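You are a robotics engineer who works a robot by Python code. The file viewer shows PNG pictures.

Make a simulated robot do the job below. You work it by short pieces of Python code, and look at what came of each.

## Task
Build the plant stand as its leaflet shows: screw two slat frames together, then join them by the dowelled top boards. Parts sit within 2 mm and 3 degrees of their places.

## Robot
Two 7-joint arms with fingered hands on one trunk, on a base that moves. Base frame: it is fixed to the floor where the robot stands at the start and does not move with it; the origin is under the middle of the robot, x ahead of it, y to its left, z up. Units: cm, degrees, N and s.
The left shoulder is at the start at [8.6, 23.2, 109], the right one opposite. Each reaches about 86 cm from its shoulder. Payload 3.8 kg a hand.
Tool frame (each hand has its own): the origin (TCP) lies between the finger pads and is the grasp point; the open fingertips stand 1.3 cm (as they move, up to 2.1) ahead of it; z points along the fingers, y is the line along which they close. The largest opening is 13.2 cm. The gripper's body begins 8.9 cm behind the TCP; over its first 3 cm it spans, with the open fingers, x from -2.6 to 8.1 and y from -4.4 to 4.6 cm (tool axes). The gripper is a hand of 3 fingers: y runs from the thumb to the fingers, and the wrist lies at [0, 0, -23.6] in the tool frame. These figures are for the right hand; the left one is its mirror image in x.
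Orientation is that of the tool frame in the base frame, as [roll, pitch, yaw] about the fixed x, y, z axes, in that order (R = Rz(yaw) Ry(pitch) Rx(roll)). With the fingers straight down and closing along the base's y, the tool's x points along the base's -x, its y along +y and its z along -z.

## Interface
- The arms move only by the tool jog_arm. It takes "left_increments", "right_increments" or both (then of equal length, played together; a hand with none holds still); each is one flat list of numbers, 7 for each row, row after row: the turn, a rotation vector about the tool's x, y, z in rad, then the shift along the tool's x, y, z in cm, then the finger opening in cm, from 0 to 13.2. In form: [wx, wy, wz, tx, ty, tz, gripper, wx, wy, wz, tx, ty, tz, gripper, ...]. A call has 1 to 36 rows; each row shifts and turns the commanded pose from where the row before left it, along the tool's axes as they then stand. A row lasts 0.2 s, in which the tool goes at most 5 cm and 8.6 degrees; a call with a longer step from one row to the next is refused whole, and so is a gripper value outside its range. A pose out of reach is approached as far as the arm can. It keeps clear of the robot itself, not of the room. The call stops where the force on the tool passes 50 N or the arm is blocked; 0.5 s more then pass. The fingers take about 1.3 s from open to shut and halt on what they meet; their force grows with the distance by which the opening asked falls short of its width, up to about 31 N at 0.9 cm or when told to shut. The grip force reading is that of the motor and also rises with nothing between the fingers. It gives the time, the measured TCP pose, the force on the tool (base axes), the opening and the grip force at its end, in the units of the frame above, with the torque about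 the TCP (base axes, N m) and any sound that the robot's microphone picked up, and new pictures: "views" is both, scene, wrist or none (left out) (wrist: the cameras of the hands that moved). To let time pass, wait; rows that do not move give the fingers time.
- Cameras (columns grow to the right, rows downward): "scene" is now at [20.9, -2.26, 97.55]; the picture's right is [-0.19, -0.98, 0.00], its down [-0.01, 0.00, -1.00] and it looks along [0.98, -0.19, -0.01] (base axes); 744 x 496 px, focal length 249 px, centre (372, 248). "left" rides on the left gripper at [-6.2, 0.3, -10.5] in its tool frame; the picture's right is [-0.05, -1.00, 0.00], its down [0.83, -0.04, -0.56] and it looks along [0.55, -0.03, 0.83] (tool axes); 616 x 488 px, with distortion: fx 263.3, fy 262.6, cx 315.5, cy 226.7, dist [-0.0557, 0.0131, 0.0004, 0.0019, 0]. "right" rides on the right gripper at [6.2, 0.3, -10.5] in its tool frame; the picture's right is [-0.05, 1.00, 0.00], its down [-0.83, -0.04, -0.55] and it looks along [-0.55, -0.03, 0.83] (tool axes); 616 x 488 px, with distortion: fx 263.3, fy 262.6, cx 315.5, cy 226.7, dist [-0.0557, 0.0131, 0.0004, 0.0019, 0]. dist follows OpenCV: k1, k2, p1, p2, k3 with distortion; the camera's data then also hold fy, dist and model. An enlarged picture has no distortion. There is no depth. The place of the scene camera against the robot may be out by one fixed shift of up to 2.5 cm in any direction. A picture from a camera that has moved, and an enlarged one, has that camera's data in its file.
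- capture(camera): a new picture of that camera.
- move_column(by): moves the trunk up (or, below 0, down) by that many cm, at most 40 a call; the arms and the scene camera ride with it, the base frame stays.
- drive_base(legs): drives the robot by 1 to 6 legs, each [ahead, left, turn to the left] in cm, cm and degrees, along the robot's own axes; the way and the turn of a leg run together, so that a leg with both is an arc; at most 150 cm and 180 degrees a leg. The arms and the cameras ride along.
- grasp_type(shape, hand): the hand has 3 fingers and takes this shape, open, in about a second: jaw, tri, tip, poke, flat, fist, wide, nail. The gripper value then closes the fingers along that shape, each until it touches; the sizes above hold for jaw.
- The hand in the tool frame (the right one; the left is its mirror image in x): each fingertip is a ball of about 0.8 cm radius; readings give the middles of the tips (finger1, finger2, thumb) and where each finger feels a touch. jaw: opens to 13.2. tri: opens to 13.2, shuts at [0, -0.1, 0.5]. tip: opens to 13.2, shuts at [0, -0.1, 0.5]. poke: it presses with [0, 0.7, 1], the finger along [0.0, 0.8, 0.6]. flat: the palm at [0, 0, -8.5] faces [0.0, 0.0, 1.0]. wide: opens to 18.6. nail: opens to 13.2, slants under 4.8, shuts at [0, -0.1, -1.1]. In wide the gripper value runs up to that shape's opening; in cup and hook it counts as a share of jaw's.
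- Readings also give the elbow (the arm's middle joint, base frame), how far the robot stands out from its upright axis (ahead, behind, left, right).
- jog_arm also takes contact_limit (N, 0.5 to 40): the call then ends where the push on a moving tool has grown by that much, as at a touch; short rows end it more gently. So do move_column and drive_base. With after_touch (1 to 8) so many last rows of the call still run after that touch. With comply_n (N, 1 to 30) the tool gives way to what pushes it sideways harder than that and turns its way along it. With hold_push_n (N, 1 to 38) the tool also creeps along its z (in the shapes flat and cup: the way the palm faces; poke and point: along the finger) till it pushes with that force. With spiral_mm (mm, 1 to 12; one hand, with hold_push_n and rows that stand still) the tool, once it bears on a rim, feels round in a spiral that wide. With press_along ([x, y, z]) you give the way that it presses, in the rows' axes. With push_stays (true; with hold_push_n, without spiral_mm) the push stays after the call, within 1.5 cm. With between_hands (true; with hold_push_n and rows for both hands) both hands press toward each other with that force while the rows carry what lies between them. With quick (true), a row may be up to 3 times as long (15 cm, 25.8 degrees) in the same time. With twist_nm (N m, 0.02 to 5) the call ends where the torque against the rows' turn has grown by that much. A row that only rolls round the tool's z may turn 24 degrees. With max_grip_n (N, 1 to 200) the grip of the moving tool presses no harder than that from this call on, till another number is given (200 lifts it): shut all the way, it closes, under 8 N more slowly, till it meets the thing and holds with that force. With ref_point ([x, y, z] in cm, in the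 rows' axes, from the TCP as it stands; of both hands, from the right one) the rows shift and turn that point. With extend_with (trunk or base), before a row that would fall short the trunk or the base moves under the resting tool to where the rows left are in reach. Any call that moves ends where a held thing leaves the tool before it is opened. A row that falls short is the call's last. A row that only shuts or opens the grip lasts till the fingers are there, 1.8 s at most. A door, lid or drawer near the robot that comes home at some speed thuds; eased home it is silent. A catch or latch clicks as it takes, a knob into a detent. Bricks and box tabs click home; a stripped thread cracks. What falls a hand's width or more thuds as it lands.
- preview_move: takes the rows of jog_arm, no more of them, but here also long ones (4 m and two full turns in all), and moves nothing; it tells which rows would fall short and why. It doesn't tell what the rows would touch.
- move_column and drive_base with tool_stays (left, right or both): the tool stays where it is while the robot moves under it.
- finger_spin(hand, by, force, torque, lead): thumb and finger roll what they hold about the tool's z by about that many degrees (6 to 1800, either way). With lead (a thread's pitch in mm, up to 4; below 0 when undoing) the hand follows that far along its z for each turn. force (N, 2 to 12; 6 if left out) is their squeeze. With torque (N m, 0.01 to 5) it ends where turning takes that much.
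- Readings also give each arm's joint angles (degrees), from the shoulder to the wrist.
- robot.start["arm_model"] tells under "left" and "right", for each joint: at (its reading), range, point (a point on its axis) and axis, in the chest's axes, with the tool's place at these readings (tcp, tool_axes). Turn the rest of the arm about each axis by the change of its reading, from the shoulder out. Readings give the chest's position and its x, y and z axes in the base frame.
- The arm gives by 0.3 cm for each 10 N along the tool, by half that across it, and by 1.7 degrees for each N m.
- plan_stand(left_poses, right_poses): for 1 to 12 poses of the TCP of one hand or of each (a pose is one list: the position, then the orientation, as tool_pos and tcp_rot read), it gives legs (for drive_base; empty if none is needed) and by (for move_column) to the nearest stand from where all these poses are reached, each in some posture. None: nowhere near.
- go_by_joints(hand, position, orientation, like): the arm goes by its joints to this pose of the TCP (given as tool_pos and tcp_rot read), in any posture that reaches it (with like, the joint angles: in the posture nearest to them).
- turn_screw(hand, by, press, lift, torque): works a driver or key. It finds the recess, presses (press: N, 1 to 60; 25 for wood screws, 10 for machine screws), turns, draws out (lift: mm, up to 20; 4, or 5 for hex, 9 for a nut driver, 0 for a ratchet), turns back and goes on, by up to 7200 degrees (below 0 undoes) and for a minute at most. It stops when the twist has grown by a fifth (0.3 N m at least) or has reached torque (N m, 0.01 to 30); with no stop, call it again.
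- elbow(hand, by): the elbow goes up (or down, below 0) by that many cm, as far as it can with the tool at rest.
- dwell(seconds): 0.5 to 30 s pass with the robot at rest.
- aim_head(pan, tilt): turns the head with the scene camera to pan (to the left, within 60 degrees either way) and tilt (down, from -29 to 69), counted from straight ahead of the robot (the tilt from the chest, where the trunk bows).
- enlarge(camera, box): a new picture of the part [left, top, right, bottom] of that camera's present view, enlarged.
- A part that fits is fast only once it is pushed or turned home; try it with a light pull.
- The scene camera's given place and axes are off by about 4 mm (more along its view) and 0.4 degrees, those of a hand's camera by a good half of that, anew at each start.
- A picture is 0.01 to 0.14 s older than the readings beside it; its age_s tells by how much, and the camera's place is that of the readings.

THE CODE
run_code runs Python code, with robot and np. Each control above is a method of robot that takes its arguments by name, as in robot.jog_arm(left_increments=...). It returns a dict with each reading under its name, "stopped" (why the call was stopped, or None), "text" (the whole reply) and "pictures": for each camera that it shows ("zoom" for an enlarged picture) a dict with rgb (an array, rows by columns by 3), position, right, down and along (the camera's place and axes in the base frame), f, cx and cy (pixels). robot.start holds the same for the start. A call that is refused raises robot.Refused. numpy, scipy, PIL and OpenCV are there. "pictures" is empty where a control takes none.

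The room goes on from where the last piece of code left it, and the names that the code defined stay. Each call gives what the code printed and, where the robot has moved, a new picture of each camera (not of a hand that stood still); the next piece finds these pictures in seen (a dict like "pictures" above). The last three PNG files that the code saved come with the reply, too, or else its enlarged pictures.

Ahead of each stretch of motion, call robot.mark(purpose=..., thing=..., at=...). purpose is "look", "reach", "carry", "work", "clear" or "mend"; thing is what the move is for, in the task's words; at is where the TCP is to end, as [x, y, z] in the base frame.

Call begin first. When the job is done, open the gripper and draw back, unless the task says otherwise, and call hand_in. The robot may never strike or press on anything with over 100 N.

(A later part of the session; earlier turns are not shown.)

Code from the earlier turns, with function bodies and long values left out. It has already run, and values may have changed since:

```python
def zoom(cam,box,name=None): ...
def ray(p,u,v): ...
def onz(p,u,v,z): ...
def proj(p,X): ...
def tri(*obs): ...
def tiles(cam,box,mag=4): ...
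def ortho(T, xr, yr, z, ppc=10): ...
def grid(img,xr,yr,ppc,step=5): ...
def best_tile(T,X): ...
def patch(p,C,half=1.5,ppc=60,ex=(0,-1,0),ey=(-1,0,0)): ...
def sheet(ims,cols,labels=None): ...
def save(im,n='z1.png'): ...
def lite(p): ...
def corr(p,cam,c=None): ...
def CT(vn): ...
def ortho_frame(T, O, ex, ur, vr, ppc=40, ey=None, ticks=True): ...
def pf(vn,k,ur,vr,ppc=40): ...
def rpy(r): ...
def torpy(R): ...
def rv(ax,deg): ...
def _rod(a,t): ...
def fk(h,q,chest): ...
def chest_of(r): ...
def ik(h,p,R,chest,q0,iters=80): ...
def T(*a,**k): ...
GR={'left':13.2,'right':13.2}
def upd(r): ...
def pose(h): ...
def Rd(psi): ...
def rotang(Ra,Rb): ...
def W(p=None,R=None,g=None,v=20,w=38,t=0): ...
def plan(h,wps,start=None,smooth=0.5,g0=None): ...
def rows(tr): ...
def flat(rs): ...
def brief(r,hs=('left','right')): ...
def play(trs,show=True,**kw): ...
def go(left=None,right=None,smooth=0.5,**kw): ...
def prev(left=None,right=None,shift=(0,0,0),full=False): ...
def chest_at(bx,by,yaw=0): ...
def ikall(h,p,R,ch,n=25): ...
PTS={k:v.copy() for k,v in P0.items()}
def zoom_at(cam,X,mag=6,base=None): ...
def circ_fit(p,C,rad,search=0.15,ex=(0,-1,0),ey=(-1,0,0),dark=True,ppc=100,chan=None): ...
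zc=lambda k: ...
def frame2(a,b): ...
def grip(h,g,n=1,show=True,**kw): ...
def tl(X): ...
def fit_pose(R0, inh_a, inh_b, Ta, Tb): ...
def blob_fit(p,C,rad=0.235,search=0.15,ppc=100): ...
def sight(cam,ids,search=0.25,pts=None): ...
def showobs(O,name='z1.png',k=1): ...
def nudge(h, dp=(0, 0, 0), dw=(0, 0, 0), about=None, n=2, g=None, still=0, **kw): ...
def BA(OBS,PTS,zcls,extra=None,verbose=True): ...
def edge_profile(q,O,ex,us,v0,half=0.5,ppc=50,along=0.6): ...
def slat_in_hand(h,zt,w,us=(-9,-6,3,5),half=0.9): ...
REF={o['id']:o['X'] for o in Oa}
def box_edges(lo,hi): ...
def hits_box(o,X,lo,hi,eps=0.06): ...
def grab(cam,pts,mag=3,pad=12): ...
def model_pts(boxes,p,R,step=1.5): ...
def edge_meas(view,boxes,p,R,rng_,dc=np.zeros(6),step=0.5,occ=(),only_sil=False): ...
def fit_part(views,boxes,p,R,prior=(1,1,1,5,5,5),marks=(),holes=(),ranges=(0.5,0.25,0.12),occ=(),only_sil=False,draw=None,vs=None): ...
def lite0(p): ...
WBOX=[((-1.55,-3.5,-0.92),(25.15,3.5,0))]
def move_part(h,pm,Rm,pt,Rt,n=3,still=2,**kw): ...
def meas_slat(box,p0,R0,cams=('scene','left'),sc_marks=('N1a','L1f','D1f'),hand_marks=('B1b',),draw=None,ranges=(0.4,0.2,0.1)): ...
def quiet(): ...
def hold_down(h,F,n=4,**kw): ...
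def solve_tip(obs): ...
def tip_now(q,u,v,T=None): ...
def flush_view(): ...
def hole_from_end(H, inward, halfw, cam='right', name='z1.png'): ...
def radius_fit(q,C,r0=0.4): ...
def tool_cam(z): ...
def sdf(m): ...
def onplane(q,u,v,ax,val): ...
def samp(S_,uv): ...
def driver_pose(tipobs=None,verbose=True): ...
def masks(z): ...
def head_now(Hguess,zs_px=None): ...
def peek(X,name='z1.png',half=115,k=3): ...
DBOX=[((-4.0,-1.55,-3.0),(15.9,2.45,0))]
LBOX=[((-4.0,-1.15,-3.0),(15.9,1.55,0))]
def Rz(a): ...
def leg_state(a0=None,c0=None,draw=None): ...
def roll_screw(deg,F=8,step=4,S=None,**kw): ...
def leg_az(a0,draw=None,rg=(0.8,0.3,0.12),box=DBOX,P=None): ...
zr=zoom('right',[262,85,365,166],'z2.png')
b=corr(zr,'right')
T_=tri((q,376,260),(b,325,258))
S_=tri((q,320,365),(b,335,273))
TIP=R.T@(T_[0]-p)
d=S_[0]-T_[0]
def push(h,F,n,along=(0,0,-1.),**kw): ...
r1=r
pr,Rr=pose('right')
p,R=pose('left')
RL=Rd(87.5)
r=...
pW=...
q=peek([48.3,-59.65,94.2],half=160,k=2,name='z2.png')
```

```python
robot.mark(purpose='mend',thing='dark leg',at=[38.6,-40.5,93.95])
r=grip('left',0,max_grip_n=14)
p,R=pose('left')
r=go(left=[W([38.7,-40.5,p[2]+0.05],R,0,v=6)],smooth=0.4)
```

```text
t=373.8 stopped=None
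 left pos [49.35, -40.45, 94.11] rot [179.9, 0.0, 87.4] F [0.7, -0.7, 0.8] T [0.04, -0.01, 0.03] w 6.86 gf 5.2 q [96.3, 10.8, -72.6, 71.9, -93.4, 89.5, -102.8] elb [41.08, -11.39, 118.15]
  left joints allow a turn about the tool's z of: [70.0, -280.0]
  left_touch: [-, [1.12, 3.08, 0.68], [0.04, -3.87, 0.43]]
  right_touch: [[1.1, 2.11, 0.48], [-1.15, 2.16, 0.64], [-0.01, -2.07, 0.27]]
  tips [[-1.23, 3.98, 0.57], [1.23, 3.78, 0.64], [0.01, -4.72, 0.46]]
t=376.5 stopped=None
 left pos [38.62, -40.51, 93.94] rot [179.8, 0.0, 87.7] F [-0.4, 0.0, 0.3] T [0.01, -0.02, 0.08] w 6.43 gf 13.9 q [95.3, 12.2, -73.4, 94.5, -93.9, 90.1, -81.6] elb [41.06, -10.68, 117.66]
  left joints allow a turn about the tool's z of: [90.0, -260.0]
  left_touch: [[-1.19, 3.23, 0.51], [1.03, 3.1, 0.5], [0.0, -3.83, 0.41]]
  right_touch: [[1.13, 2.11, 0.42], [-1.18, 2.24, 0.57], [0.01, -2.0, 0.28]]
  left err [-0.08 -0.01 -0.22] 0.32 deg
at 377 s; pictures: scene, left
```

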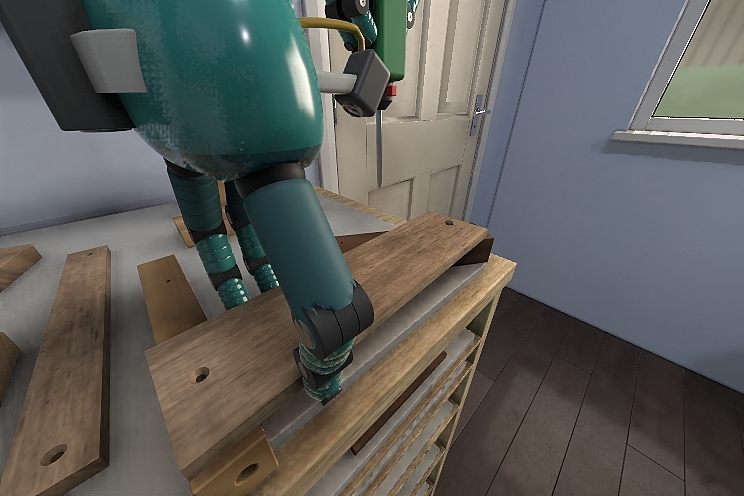

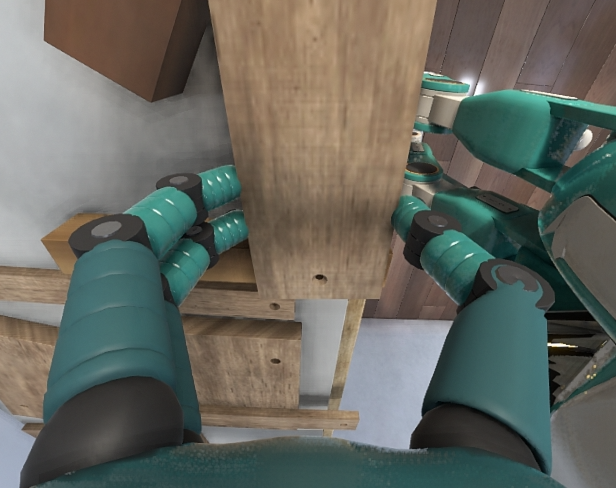

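```python
sc=robot.capture(camera='scene')['pictures']['scene']; qs=corr(sc,'scene')
a=onz(qs,449,224,94.0); b=onz(qs,202,375,93.93); print(a,b,frame2(a,b)[2])
pW,RW=meas_slat(WBOX,b-23.55*frame2(a,b)[0],Rz(frame2(a,b)[2]),sc_marks=('N1a',),hand_marks=('N1a',),ranges=(0.6,0.3,0.1)); print(pW,pW+RW@[23.55,0,0])
P=pW*[1,1,0]+[0,0,93.0]
Vs=[grab(c,model_pts(DBOX,P,Rz(45)),2) for c in('right',)]
im=ortho([corr(robot.capture(camera='right')['pictures']['right'],'right')],(30,62),(-68,-30),93.0,20); save(grid(im,(30,62),(-68,-30),20),'z1.png')
pL,RLg=fit_part([grab('scene',model_pts(LBOX,REF['L1t'],Rz(-2.2)),2.5)],LBOX,np.array(REF['L1t']),Rz(-2.2),prior=(1,1,.02,.1,.1,3),draw='z2.png',ranges=(0.5,0.25,0.1)); print(pL,torpy(RLg))
```

```text
[ 38.52 -59.7   94.  ] [ 38.3  -36.46  93.93] 90.56147108010413
fit n [157, 50] mad [0.005, 0.003] sd [0.02 0.02 0.02 0.06 0.12 0.05] view corr [[0.01, 0.01, -0.01, -0.01, 0.0, -0.01], [-0.03, 0.07, 0.1, -0.09, 0.06, -0.05]]
err a [0.04 0.04 0.01] err b [0.08 0.04 0.13] rpy [ 0.3  -0.28 90.46]
[ 38.57 -59.97  93.94] [ 38.38 -36.42  94.06]
fit n [64] mad [0.017] sd [0.03 0.02 0.02 0.1  0.07 0.05] view corr [[0.0, -0.01, -0.01, 0.01, -0.0, 0.01]]
[ 38.45 -36.48  92.99] [-0.01  0.1  -2.14]
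at 377 s; pictures: z1.png, z2.png
```

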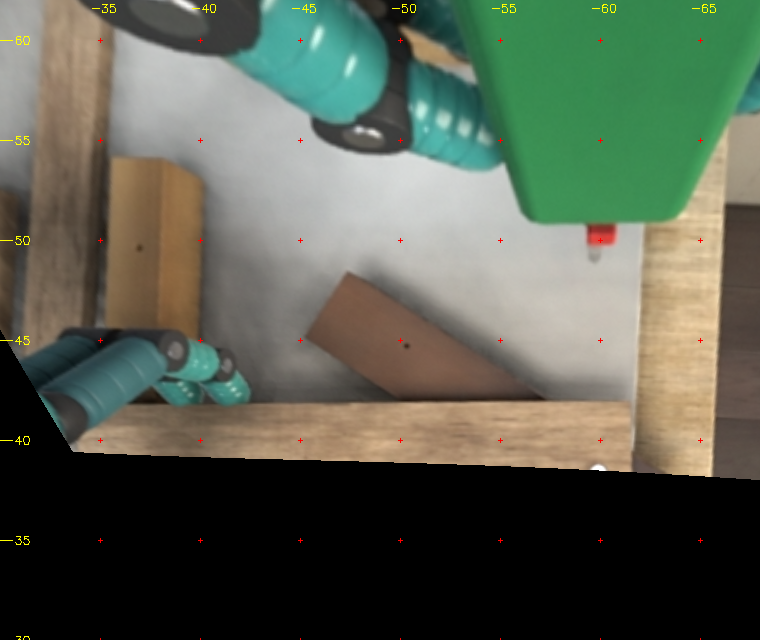

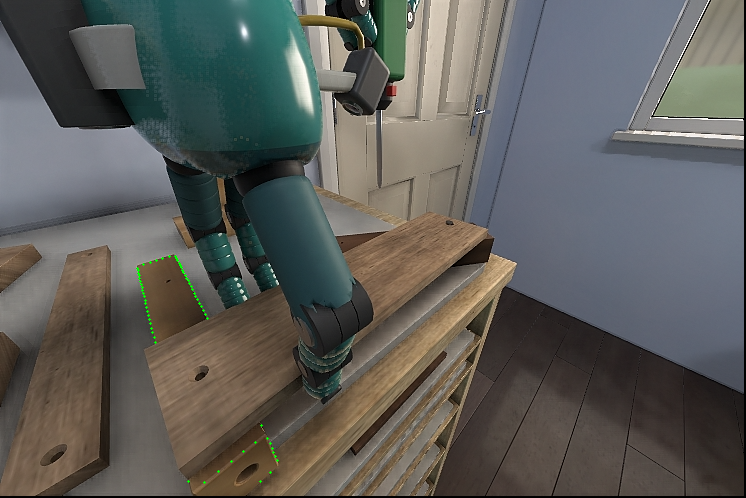

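```python
robot.mark(purpose='mend',thing='dark leg',at=[40.3,-48.0,93.0])
p,R=pose('left'); RL=Rd(90)
wl=[W(p,R,8.3,t=0.6),W([38.6,-43,93.0],RL,8.3,v=6),W([38.6,-45.6,92.9],RL,8.3,v=5),W([39.3,-46.8,92.9],RL,11,v=3),W([40.3,-48.0,92.9],RL,13.2,v=3)]
wr=[W([52.0,-59.3,107.0],Rd(270),0,v=10,w=40)]
r=go(left=wl,right=wr,smooth=0.3)
im=ortho([corr(robot.capture(camera='scene')['pictures']['scene'],'scene'),],(30,62),(-68,-30),93.0,20); save(grid(im,(30,62),(-68,-30),20),'z1.png')
```

```text
t=380.7 stopped=None
 left pos [40.22, -48.02, 93.02] rot [-180.0, -0.1, 89.8] F [0.6, -0.1, 0.3] T [-0.01, -0.01, 0.0] w 13.17 gf 0.1 q [98.8, -1.3, -73.8, 72.2, -93.8, 88.5, -87.7] elb [38.66, -18.32, 117.77]
 right pos [52.05, -59.46, 106.99] rot [179.6, -0.1, -90.3] F [-0.3, 0.8, -2.6] T [0.02, 0.0, -0.01] w 3.73 gf 31.2 q [83.0, 76.4, -56.1, 99.3, -80.3, 101.7, 43.6] elb [29.09, -77.36, 124.3]
  left joints allow a turn about the tool's z of: [80.0, -260.0]
  right joints allow a turn about the tool's z of: [130.0, -210.0]
  right_touch: [[1.06, 2.18, 0.47], [-1.22, 2.16, 0.62], [-0.06, -2.03, 0.29]]
  left err [-0.08 -0.02  0.12] 0.22 deg
  right err [ 0.05 -0.16 -0.01] 0.51 deg
at 381 s; pictures: scene, right, left, z1.png
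```

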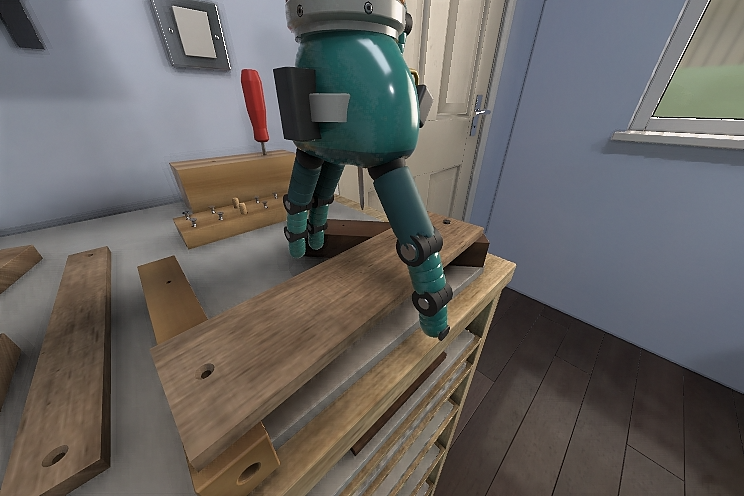

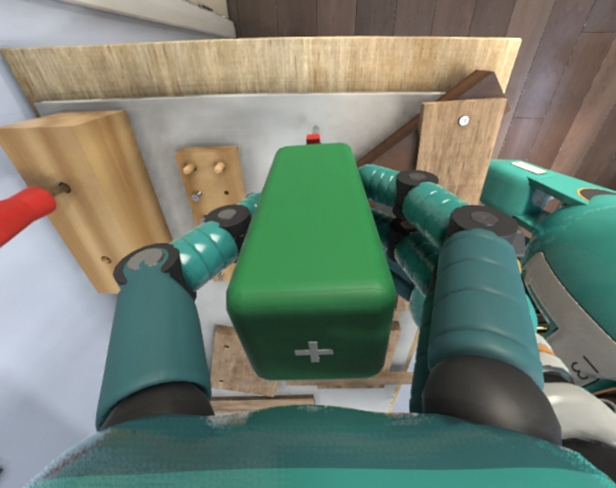

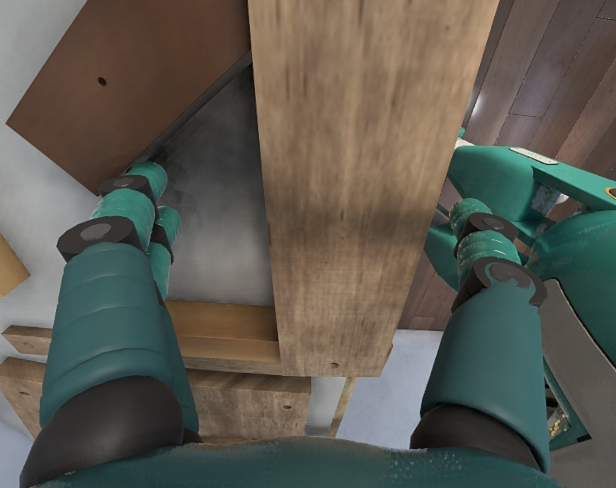

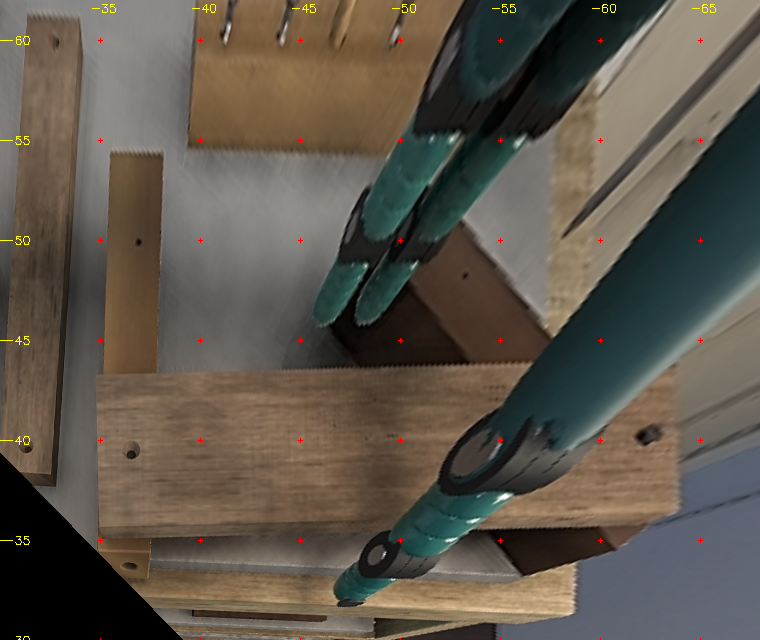

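```python
robot.mark(purpose='mend',thing='driver bar',at=[52.0,-47,98.6])
RB2=rv([1,0,0],-20)@Rd(180); print(RB2[:,2]); CP=RB2@[0,-8.1,0.9]; print(CP)
p,R=pose('left'); pr,Rr=pose('right')
tgt=np.array([52.0,-54.9,100.3])-CP
wl=[W([39.9,-47.0,97.5],Rd(95),13.2,v=10),W([47,-44,98.6],rv([1,0,0],-12)@Rd(155),13.2,v=14,w=40),W(tgt,RB2,13.2,v=12,w=40)]
wr=[W([52.0,-59.3,105.6],Rd(270),0,v=3)]
r=go(left=wl,right=wr,smooth=0.4)
r=hold_down('right',7,n=4)
zr=zoom('right',[250,70,370,165],'z3.png'); zl=zoom('left',[380,150,580,310],'z2.png'); zs=zoom_at('scene',[52,-56,100.3],mag=5); save(zs['rgb'],'z1.png')
```

```text
[ 0.   -0.34 -0.94]
[-0.   -7.92  1.92]
t=384.3 stopped=None
 left pos [52.01, -47.07, 98.32] rot [-159.9, -0.3, -180.0] F [0.4, -0.6, -0.2] T [-0.01, 0.0, 0.02] w 13.17 gf 0.2 q [93.3, 10.1, -62.4, 67.0, -94.0, 78.7, -16.7] elb [40.82, -11.44, 117.02]
 right pos [52.08, -59.2, 105.71] rot [-179.5, -0.2, -89.6] F [0.0, 0.4, -2.7] T [-0.02, -0.01, -0.01] w 3.73 gf 31.2 q [81.5, 76.7, -56.3, 101.1, -81.5, 99.6, 44.0] elb [28.94, -77.51, 123.61]
  left joints allow a turn about the tool's z of: [150.0, -190.0]
  right joints allow a turn about the tool's z of: [130.0, -210.0]
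  right_touch: [[1.08, 2.18, 0.46], [-1.2, 2.16, 0.59], [0.0, -2.0, 0.28]]
  left err [ 0.01 -0.09 -0.06] 0.32 deg
  right err [0.08 0.1  0.11] 0.67 deg
t=385.3 stopped=None
 right pos [51.9, -58.98, 105.08] rot [-179.4, -0.1, -89.6] F [-1.0, 0.6, 6.8] T [0.01, 0.0, -0.06] w 3.80 gf 30.4 q [80.7, 76.5, -56.4, 101.5, -82.0, 98.7, 44.1] elb [28.59, -77.28, 123.51]
  right joints allow a turn about the tool's z of: [130.0, -210.0]
  right_still pressing with: 7
  right_touch: [[1.08, 2.25, 0.49], [-1.27, 2.2, 0.58], [-0.05, -1.97, 0.3]]
at 386 s; pictures: scene, right, left, z3.png, z2.png, z1.png
```

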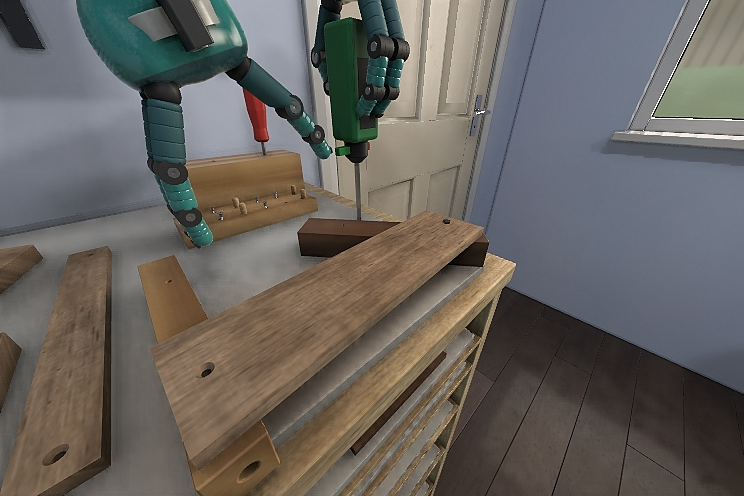

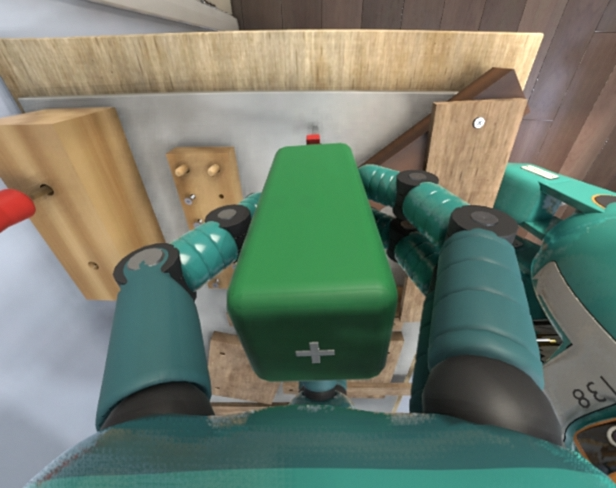

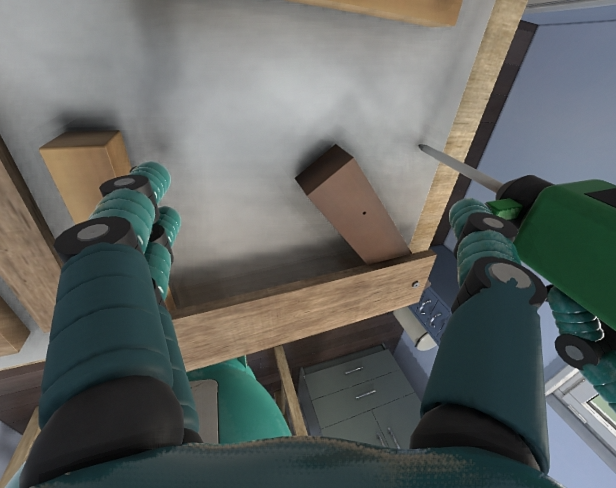

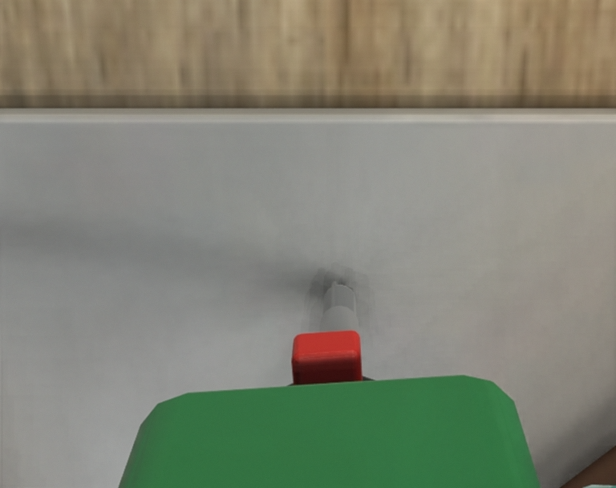

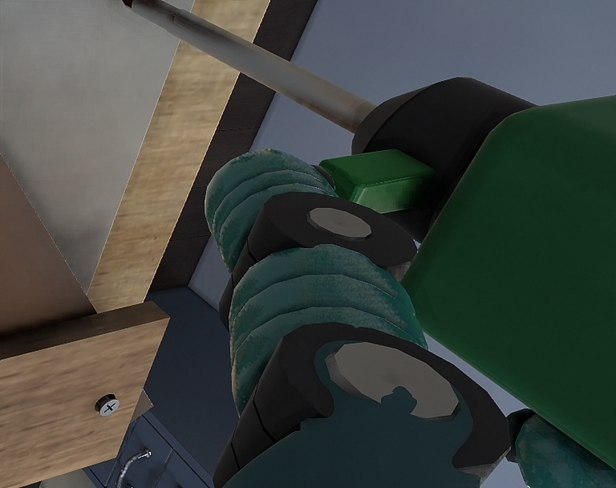

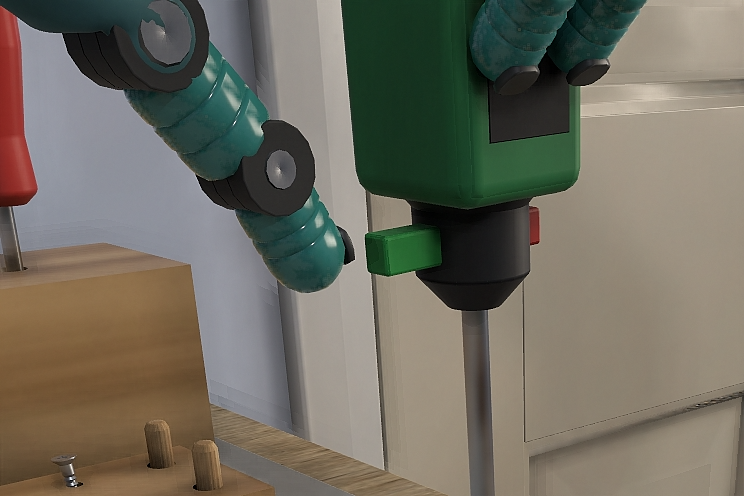

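```python
r=nudge('left',(-0.15,-1.95,-0.05),n=6,contact_limit=5)
zs=zoom_at('scene',[52,-56,100.3],mag=5); save(zs['rgb'],'z1.png'); zr=zoom('right',[250,70,370,165],'z3.png')
```

```text
t=390.1 stopped=None
 left pos [51.91, -48.81, 98.24] rot [-159.9, -0.2, -180.0] F [0.8, -0.5, 0.4] T [-0.01, 0.0, -0.02] w 13.20 gf 0.0 q [94.7, 6.9, -62.6, 62.7, -94.0, 78.1, -17.5] elb [40.45, -13.54, 117.07]
  left joints allow a turn about the tool's z of: [150.0, -190.0]
  heard: click, click
  right_still pressing with: 7
  right_touch: [[1.15, 2.24, 0.56], [-1.12, 2.22, 0.61], [-0.06, -2.03, 0.29]]
  left err [0.05 0.13 0.03] 0.00 deg
at 390 s; pictures: scene, left, z1.png, z3.png
```

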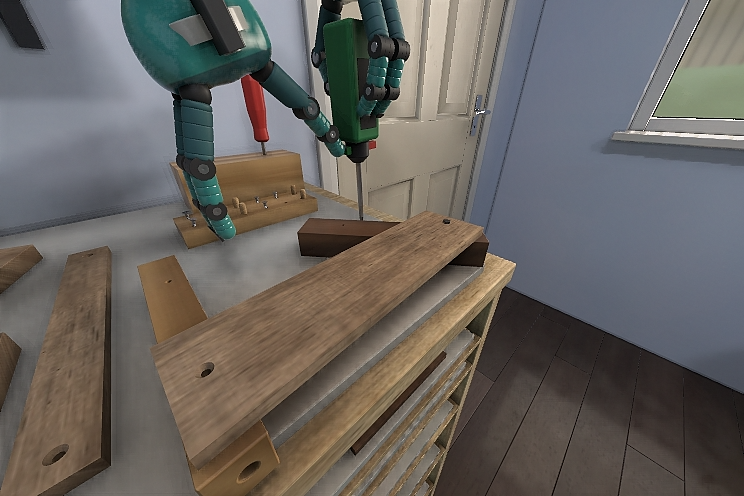

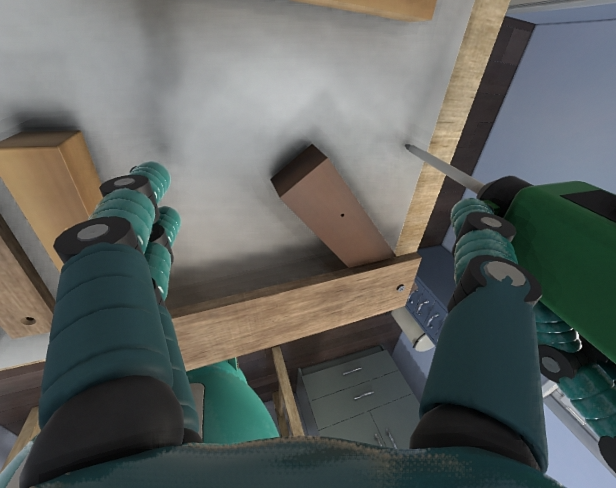

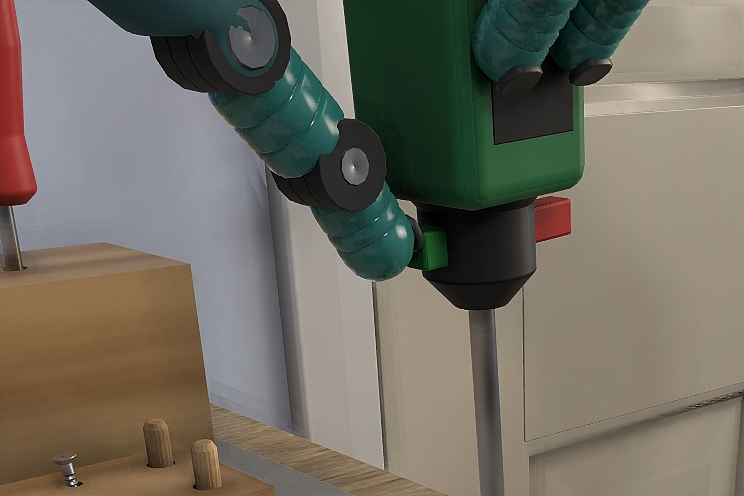

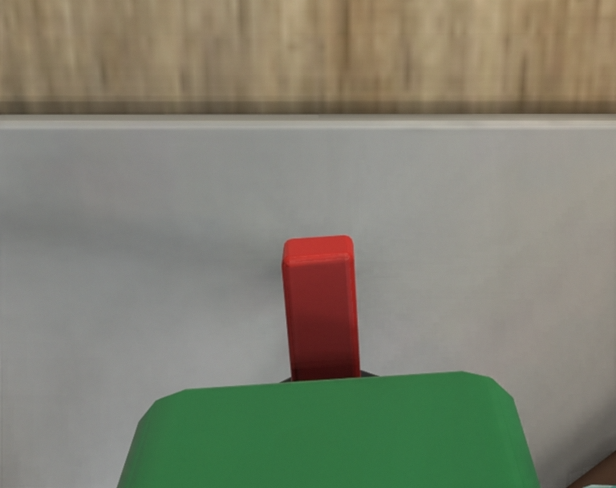

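```python
P=pW*[1,1,0]+[0,0,93.0]
pD,RD=fit_part([grab(c,model_pts(DBOX,P+[0.3,0,0],Rz(36)),2.2) for c in('scene','left')],DBOX,P+[0.3,0,0],Rz(36),prior=(1,1,.02,.1,.1,5),draw='z2.png',ranges=(1.0,0.5,0.25,0.1)); print(pD,torpy(RD))
aD=torpy(RD)[2]; G=pD+RD@[13.3,0.45,0]; print(G)
robot.mark(purpose='mend',thing='dark leg',at=[float(G[0]),float(G[1]),92.2])
p,R=pose('left'); pr,Rr=pose('right')
wl=[W(p+[0,1.5,0.3],None,13.2,v=6),W([G[0],G[1]+3,97.5],rv([1,0,0],-8)@Rd(200),9,v=8,w=30)]
wr=[W(None,None,0,t=0.2),W(pr+[-0.5,-0.5,5.5],Rd(270),0,v=10),W([37.6,-60.2,111.6],Rd(270),0,v=14)]
prev(left=wl,right=wr)
r=go(left=wl,right=wr,smooth=0.4)
r=upd(robot.drive_base(legs=[[0,-13,0]],tool_stays='both')); brief(r); print(r['robot x, y, heading'])
```

```text
fit n [81, 86] mad [0.013, 0.008] sd [0.02 0.03 0.02 0.08 0.07 0.11] view corr [[0.0, 0.01, 0.0, -0.01, 0.0, 0.0], [0.04, -0.06, -0.14, 0.13, -0.02, -0.08]]
[ 39.13 -60.21  93.02] [ 0.01  0.07 37.95]
[ 49.34 -51.67  93.  ]
every row is in reach
left fingertips at the last pose, as now bent (base frame): [[48.0, -41.6, 95.9], [45.7, -42.4, 96.0], [52.0, -55.9, 98.1]]
right fingertips at the last pose, as now bent (base frame): [[35.0, -61.5, 110.9], [35.0, -59.1, 110.8], [40.3, -60.3, 111.0]]
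t=392.7 stopped=None
 left pos [49.41, -48.89, 97.52] rot [-172.5, -2.6, -160.6] F [-1.0, -0.7, -1.1] T [-0.01, 0.0, -0.01] w 8.71 gf 0.2 q [100.2, 0.6, -66.3, 57.3, -93.8, 86.5, 5.4] elb [38.96, -17.52, 118.98]
 right pos [37.72, -60.42, 111.48] rot [179.6, 0.1, -89.8] F [-0.8, -0.2, -3.3] T [0.0, -0.05, 0.01] w 3.76 gf 30.9 q [80.4, 98.9, -46.6, 126.0, -63.5, 100.0, 51.7] elb [17.82, -81.73, 128.52]
  left joints allow a turn about the tool's z of: [170.0, -170.0]
  right joints allow a turn about the tool's z of: [120.0, -230.0]
  right_touch: [[1.21, 2.21, 0.45], [-1.24, 2.2, 0.69], [-0.03, -2.04, 0.31]]
  left err [ 0.07 -0.22  0.02] 0.44 deg
  right err [ 0.12 -0.22 -0.12] 0.46 deg
t=396.0 stopped=None
 left pos [49.42, -48.89, 97.57] rot [-172.5, -2.8, -160.4] F [-0.1, 0.2, 0.1] T [0.04, -0.02, -0.01] w 8.71 gf 0.1 q [89.9, 23.2, -64.3, 87.4, -94.5, 89.7, 10.6] elb [41.94, -17.01, 117.26]
 right pos [37.77, -60.25, 111.35] rot [179.5, 0.1, -89.7] F [0.5, 0.6, -4.0] T [0.02, -0.01, 0.01] w 3.76 gf 30.6 q [92.6, 73.9, -51.2, 128.3, -64.1, 101.8, 79.7] elb [30.31, -88.7, 127.73]
  right_touch: [[1.05, 2.25, 0.53], [-1.19, 2.18, 0.64], [0.06, -1.94, 0.32]]
[7.0, -41.07, -0.2]
at 396 s; pictures: scene, right, left, z2.png
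```

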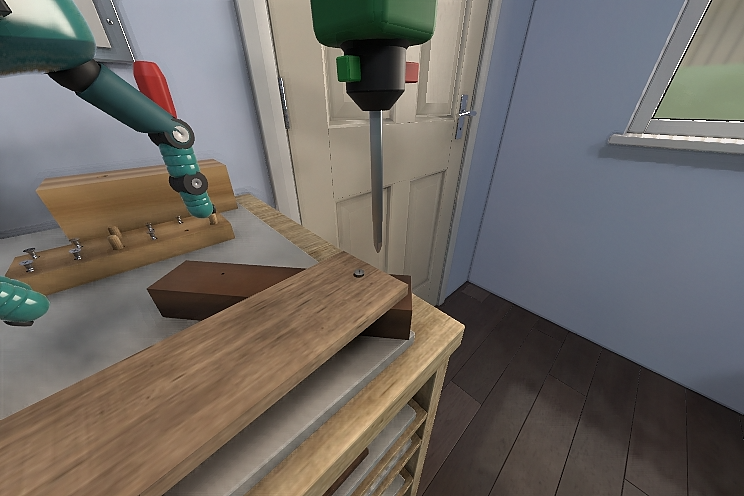

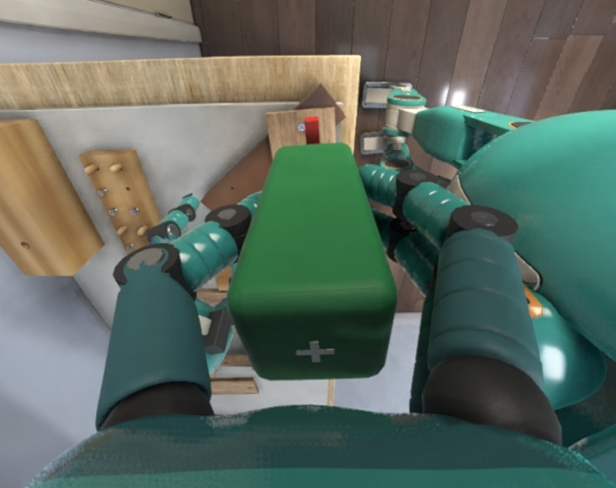

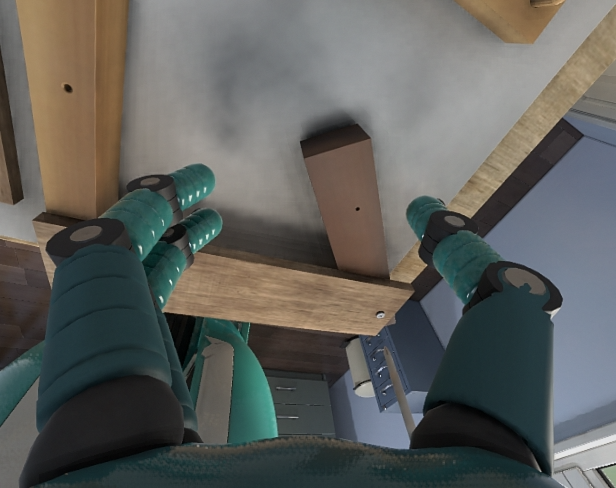

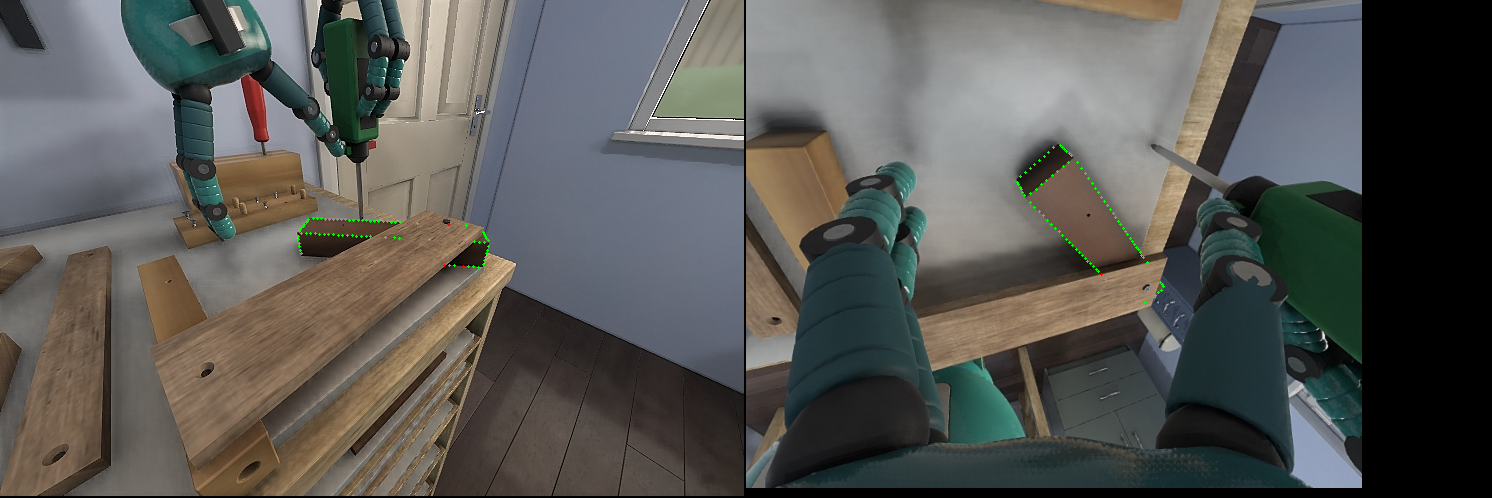

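```python
r=upd(robot.aim_head(pan=-15,tilt=33)); print(r['head pan, tilt'],r['stopped'])
RG=Rd(180+aD)
r=go(left=[W([G[0],G[1],95.5],RG,7,v=8,w=30),W([G[0],G[1],92.1],RG,6.2,v=6)],smooth=0.3)
r=grip('left',0,max_grip_n=200)
pD,RD=fit_part([grab(c,model_pts(DBOX,pD,RD),2.2) for c in('scene','left')],DBOX,pD,RD,prior=(1,1,.05,.5,.5,5),draw='z2.png',ranges=(0.6,0.25,0.1)); print(pD,torpy(RD))
```

```text
[-15.1, 33.0] None
t=399.2 stopped=None
 left pos [49.48, -51.72, 91.88] rot [-179.8, 0.2, -142.1] F [-0.6, -0.3, 0.2] T [0.0, -0.03, -0.02] w 6.23 gf 0.0 q [91.0, 12.3, -70.9, 75.1, -98.2, 90.4, 27.6] elb [41.15, -23.16, 115.92]
  left joints allow a turn about the tool's z of: [200.0, -150.0]
  right_touch: [[1.06, 2.14, 0.55], [-1.18, 2.14, 0.58], [-0.01, -2.01, 0.33]]
  left err [ 0.14 -0.05 -0.22] 0.29 deg
t=401.1 stopped=None
 left pos [49.5, -51.7, 91.89] rot [-179.8, 0.2, -142.1] F [-0.2, 0.1, -0.2] T [0.02, 0.01, 0.02] w 3.38 gf 31.3 q [91.0, 12.3, -70.9, 75.0, -98.2, 90.5, 27.6] elb [41.15, -23.16, 115.92]
  left joints allow a turn about the tool's z of: [200.0, -150.0]
  left_touch: [[-1.21, 2.11, 0.5], [1.18, 2.08, 0.51], [-0.05, -1.91, 0.48]]
  right_touch: [[1.08, 2.17, 0.52], [-1.28, 2.25, 0.61], [0.03, -1.99, 0.35]]
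  tips [[-1.2, 2.59, 0.54], [1.24, 2.55, 0.56], [0.06, -2.37, 0.4]]
fit n [63, 71] mad [0.007, 0.006] sd [0.02 0.04 0.03 0.19 0.18 0.12] view corr [[-0.0, 0.0, -0.0, -0.0, -0.0, 0.0], [0.24, 0.02, -0.01, 0.02, 0.09, -0.06]]
[ 38.96 -60.15  93.03] [-0.59  0.07 37.88]
at 401 s; pictures: scene, left, z2.png
```

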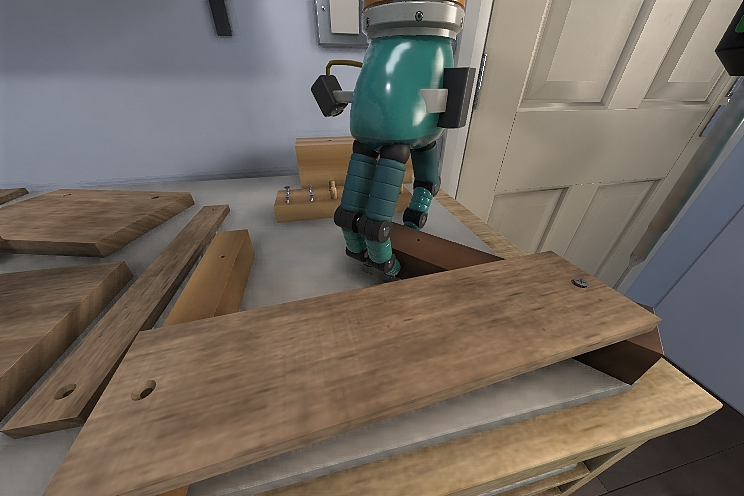

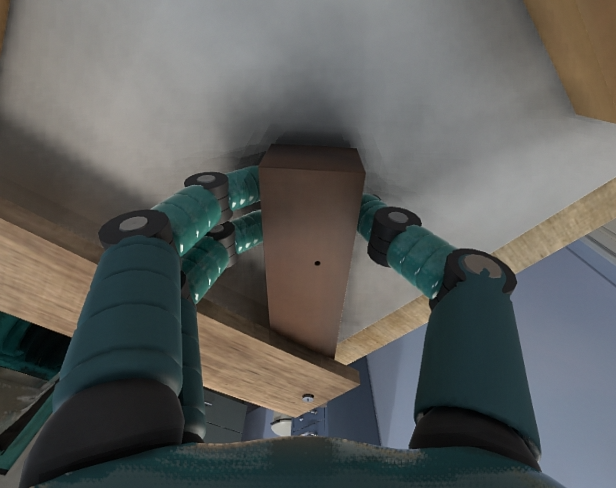

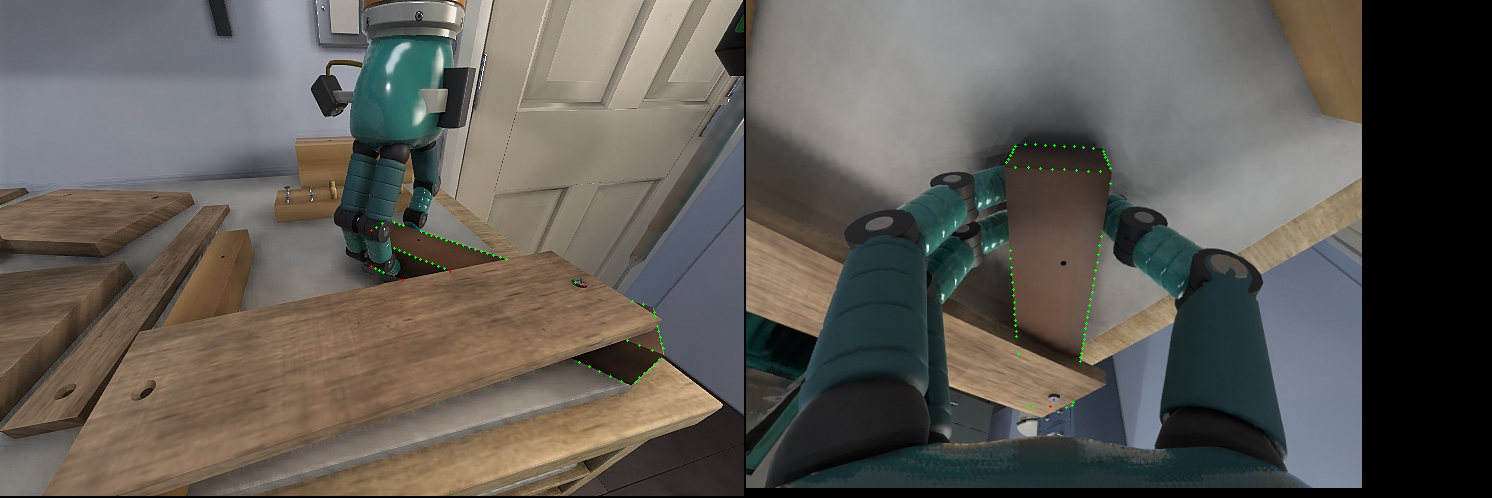

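```python
def fitS(box,p,R,prior=(1,1,.03,.3,.3,3),rg=(0.5,0.25,0.1),cams=('scene',),draw=None,mag=2.5,name=''):
    p,R=fit_part([grab(c,model_pts(box,p,R),mag if c=='scene' else 2) for c in cams],box,np.array(p,float),R,prior=prior,draw=draw,ranges=rg); print(name,p,torpy(R)); return p,R
pW,RW=fitS(WBOX,pD*[1,1,0]+[0,0,93.92],Rz(91.3),name='W',draw='z1.png'); print('hole b',pW+RW@[23.55,0,0])
pL,RLg=fitS(LBOX,pL*[1,1,0]+[0,0,93.0],Rz(-2.14),name='L',cams=('scene','left'),draw='z2.png')
O=sight('scene',['L1f','N1a','N1b'],0.4); showobs(O,'z3.png',2); print([o['X'] for o in O])
```

```text
fit n [167] mad [0.003] sd [0.02 0.03 0.02 0.08 0.13 0.06] view corr [[0.0, 0.01, 0.01, -0.01, -0.0, 0.0]]
W [ 38.97 -60.09  93.97] [-0.08  0.08 91.33]
hole b [ 38.42 -36.54  93.94]
fit n [68, 0] mad [0.014, None] sd [0.12 0.03 0.03 0.25 0.21 0.16] view corr [[0.0, -0.01, -0.01, 0.0, -0.0, 0.0], [0.0, 0.0, 0.0, 0.0, 0.0, 0.0]]
L [ 38.64 -36.41  92.96] [ 0.28  0.52 -1.59]
0 L1f s70 -0.05 -0.05 | 1 N1a s70 -0.03 -0.00 | 2 N1b s70 -0.05 -0.02
[array([ 49.67, -36.85,  93.01]), array([ 41.61, -30.31,  90.92]), array([ 65.12, -31.83,  90.92])]
at 401 s; pictures: z1.png, z2.png, z3.png
```

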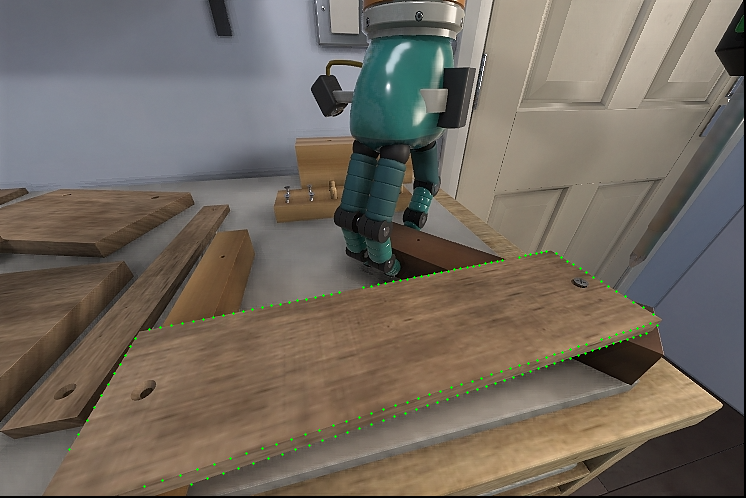

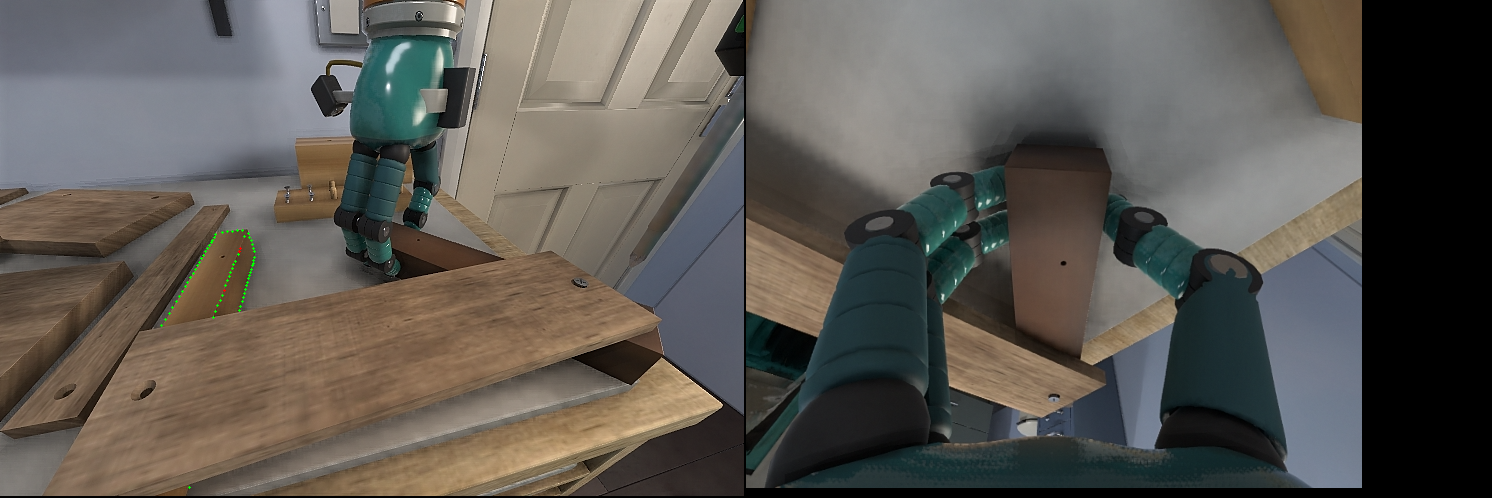

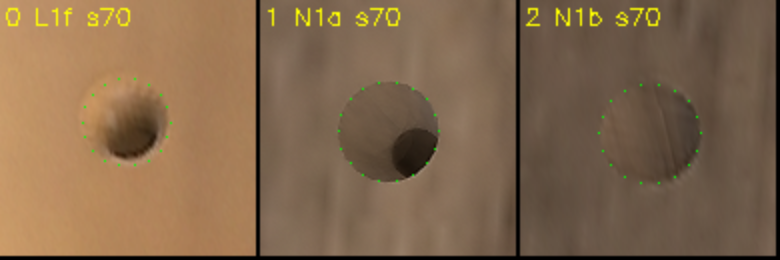

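```python
tD=np.array([37.35,-59.94,93.01]); RDt=Rz(-2.2)
robot.mark(purpose='mend',thing='dark leg',at=(tD+RDt@[13.4,0.45,-1.1]).round(1).tolist())
pm=np.array([38.97,-60.11,93.01])
p,R=pose('left'); tr=[]
for a in np.linspace(0,1,12):
    s=0.5-0.5*np.cos(np.pi*a); Q=Rz(s*(-2.2-37.9)); tr.append((pm+s*(tD-pm)+Q@(p-pm)+[0,0,0.05*s],Q@R,0))
r=play({'left':tr+[tr[-1]]})
pW,RW=fitS(WBOX,tD+[0,0,0.92],Rz(87.8),name='W'); print('hole b',pW+RW@[23.55,0,0])
pD,RD=fitS(DBOX,tD,RDt,name='D',cams=('scene','left'),draw='z2.png')
PTS['D1f']=pD+RD@[11.43,0,0]
O=sight('scene',['L1f','D1f'],0.4); showobs(O,'z3.png',2); print([o['X'] for o in O])
```

```text
t=403.6 stopped=None
 left pos [50.78, -60.26, 91.97] rot [179.8, 0.1, 177.9] F [-0.5, 0.1, 0.8] T [-0.01, 0.0, 0.08] w 3.38 gf 30.9 q [98.8, -6.4, -71.5, 43.8, -95.5, 87.7, -23.3] elb [37.05, -33.64, 117.34]
  left joints allow a turn about the tool's z of: [140.0, -190.0]
  left_touch: [[-1.17, 2.09, 0.48], [1.24, 2.12, 0.51], [-0.05, -1.84, 0.42]]
  right_touch: [[1.16, 2.19, 0.5], [-1.21, 2.18, 0.54], [0.0, -1.95, 0.34]]
  left err [-0.04  0.03  0.03] 0.42 deg
fit n [167] mad [0.004] sd [0.02 0.03 0.02 0.09 0.12 0.06] view corr [[-0.0, 0.01, 0.01, -0.0, -0.0, 0.0]]
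W [ 37.26 -60.07  93.97] [-0.06  0.1  87.28]
hole b [ 38.38 -36.55  93.93]
fit n [88, 72] mad [0.014, 0.005] sd [0.02 0.03 0.02 0.2  0.08 0.1 ] view corr [[-0.0, 0.0, 0.0, -0.0, -0.0, 0.0], [0.02, 0.04, 0.01, 0.01, 0.02, -0.05]]
D [ 37.3  -60.11  93.02] [-0.29 -0.29 -1.84]
0 L1f s71 -0.02 -0.06 | 1 D1f s71 -0.00 0.01
[array([ 49.69, -36.86,  93.01]), array([ 48.72, -60.46,  93.08])]
at 404 s; pictures: scene, left, z2.png, z3.png
```

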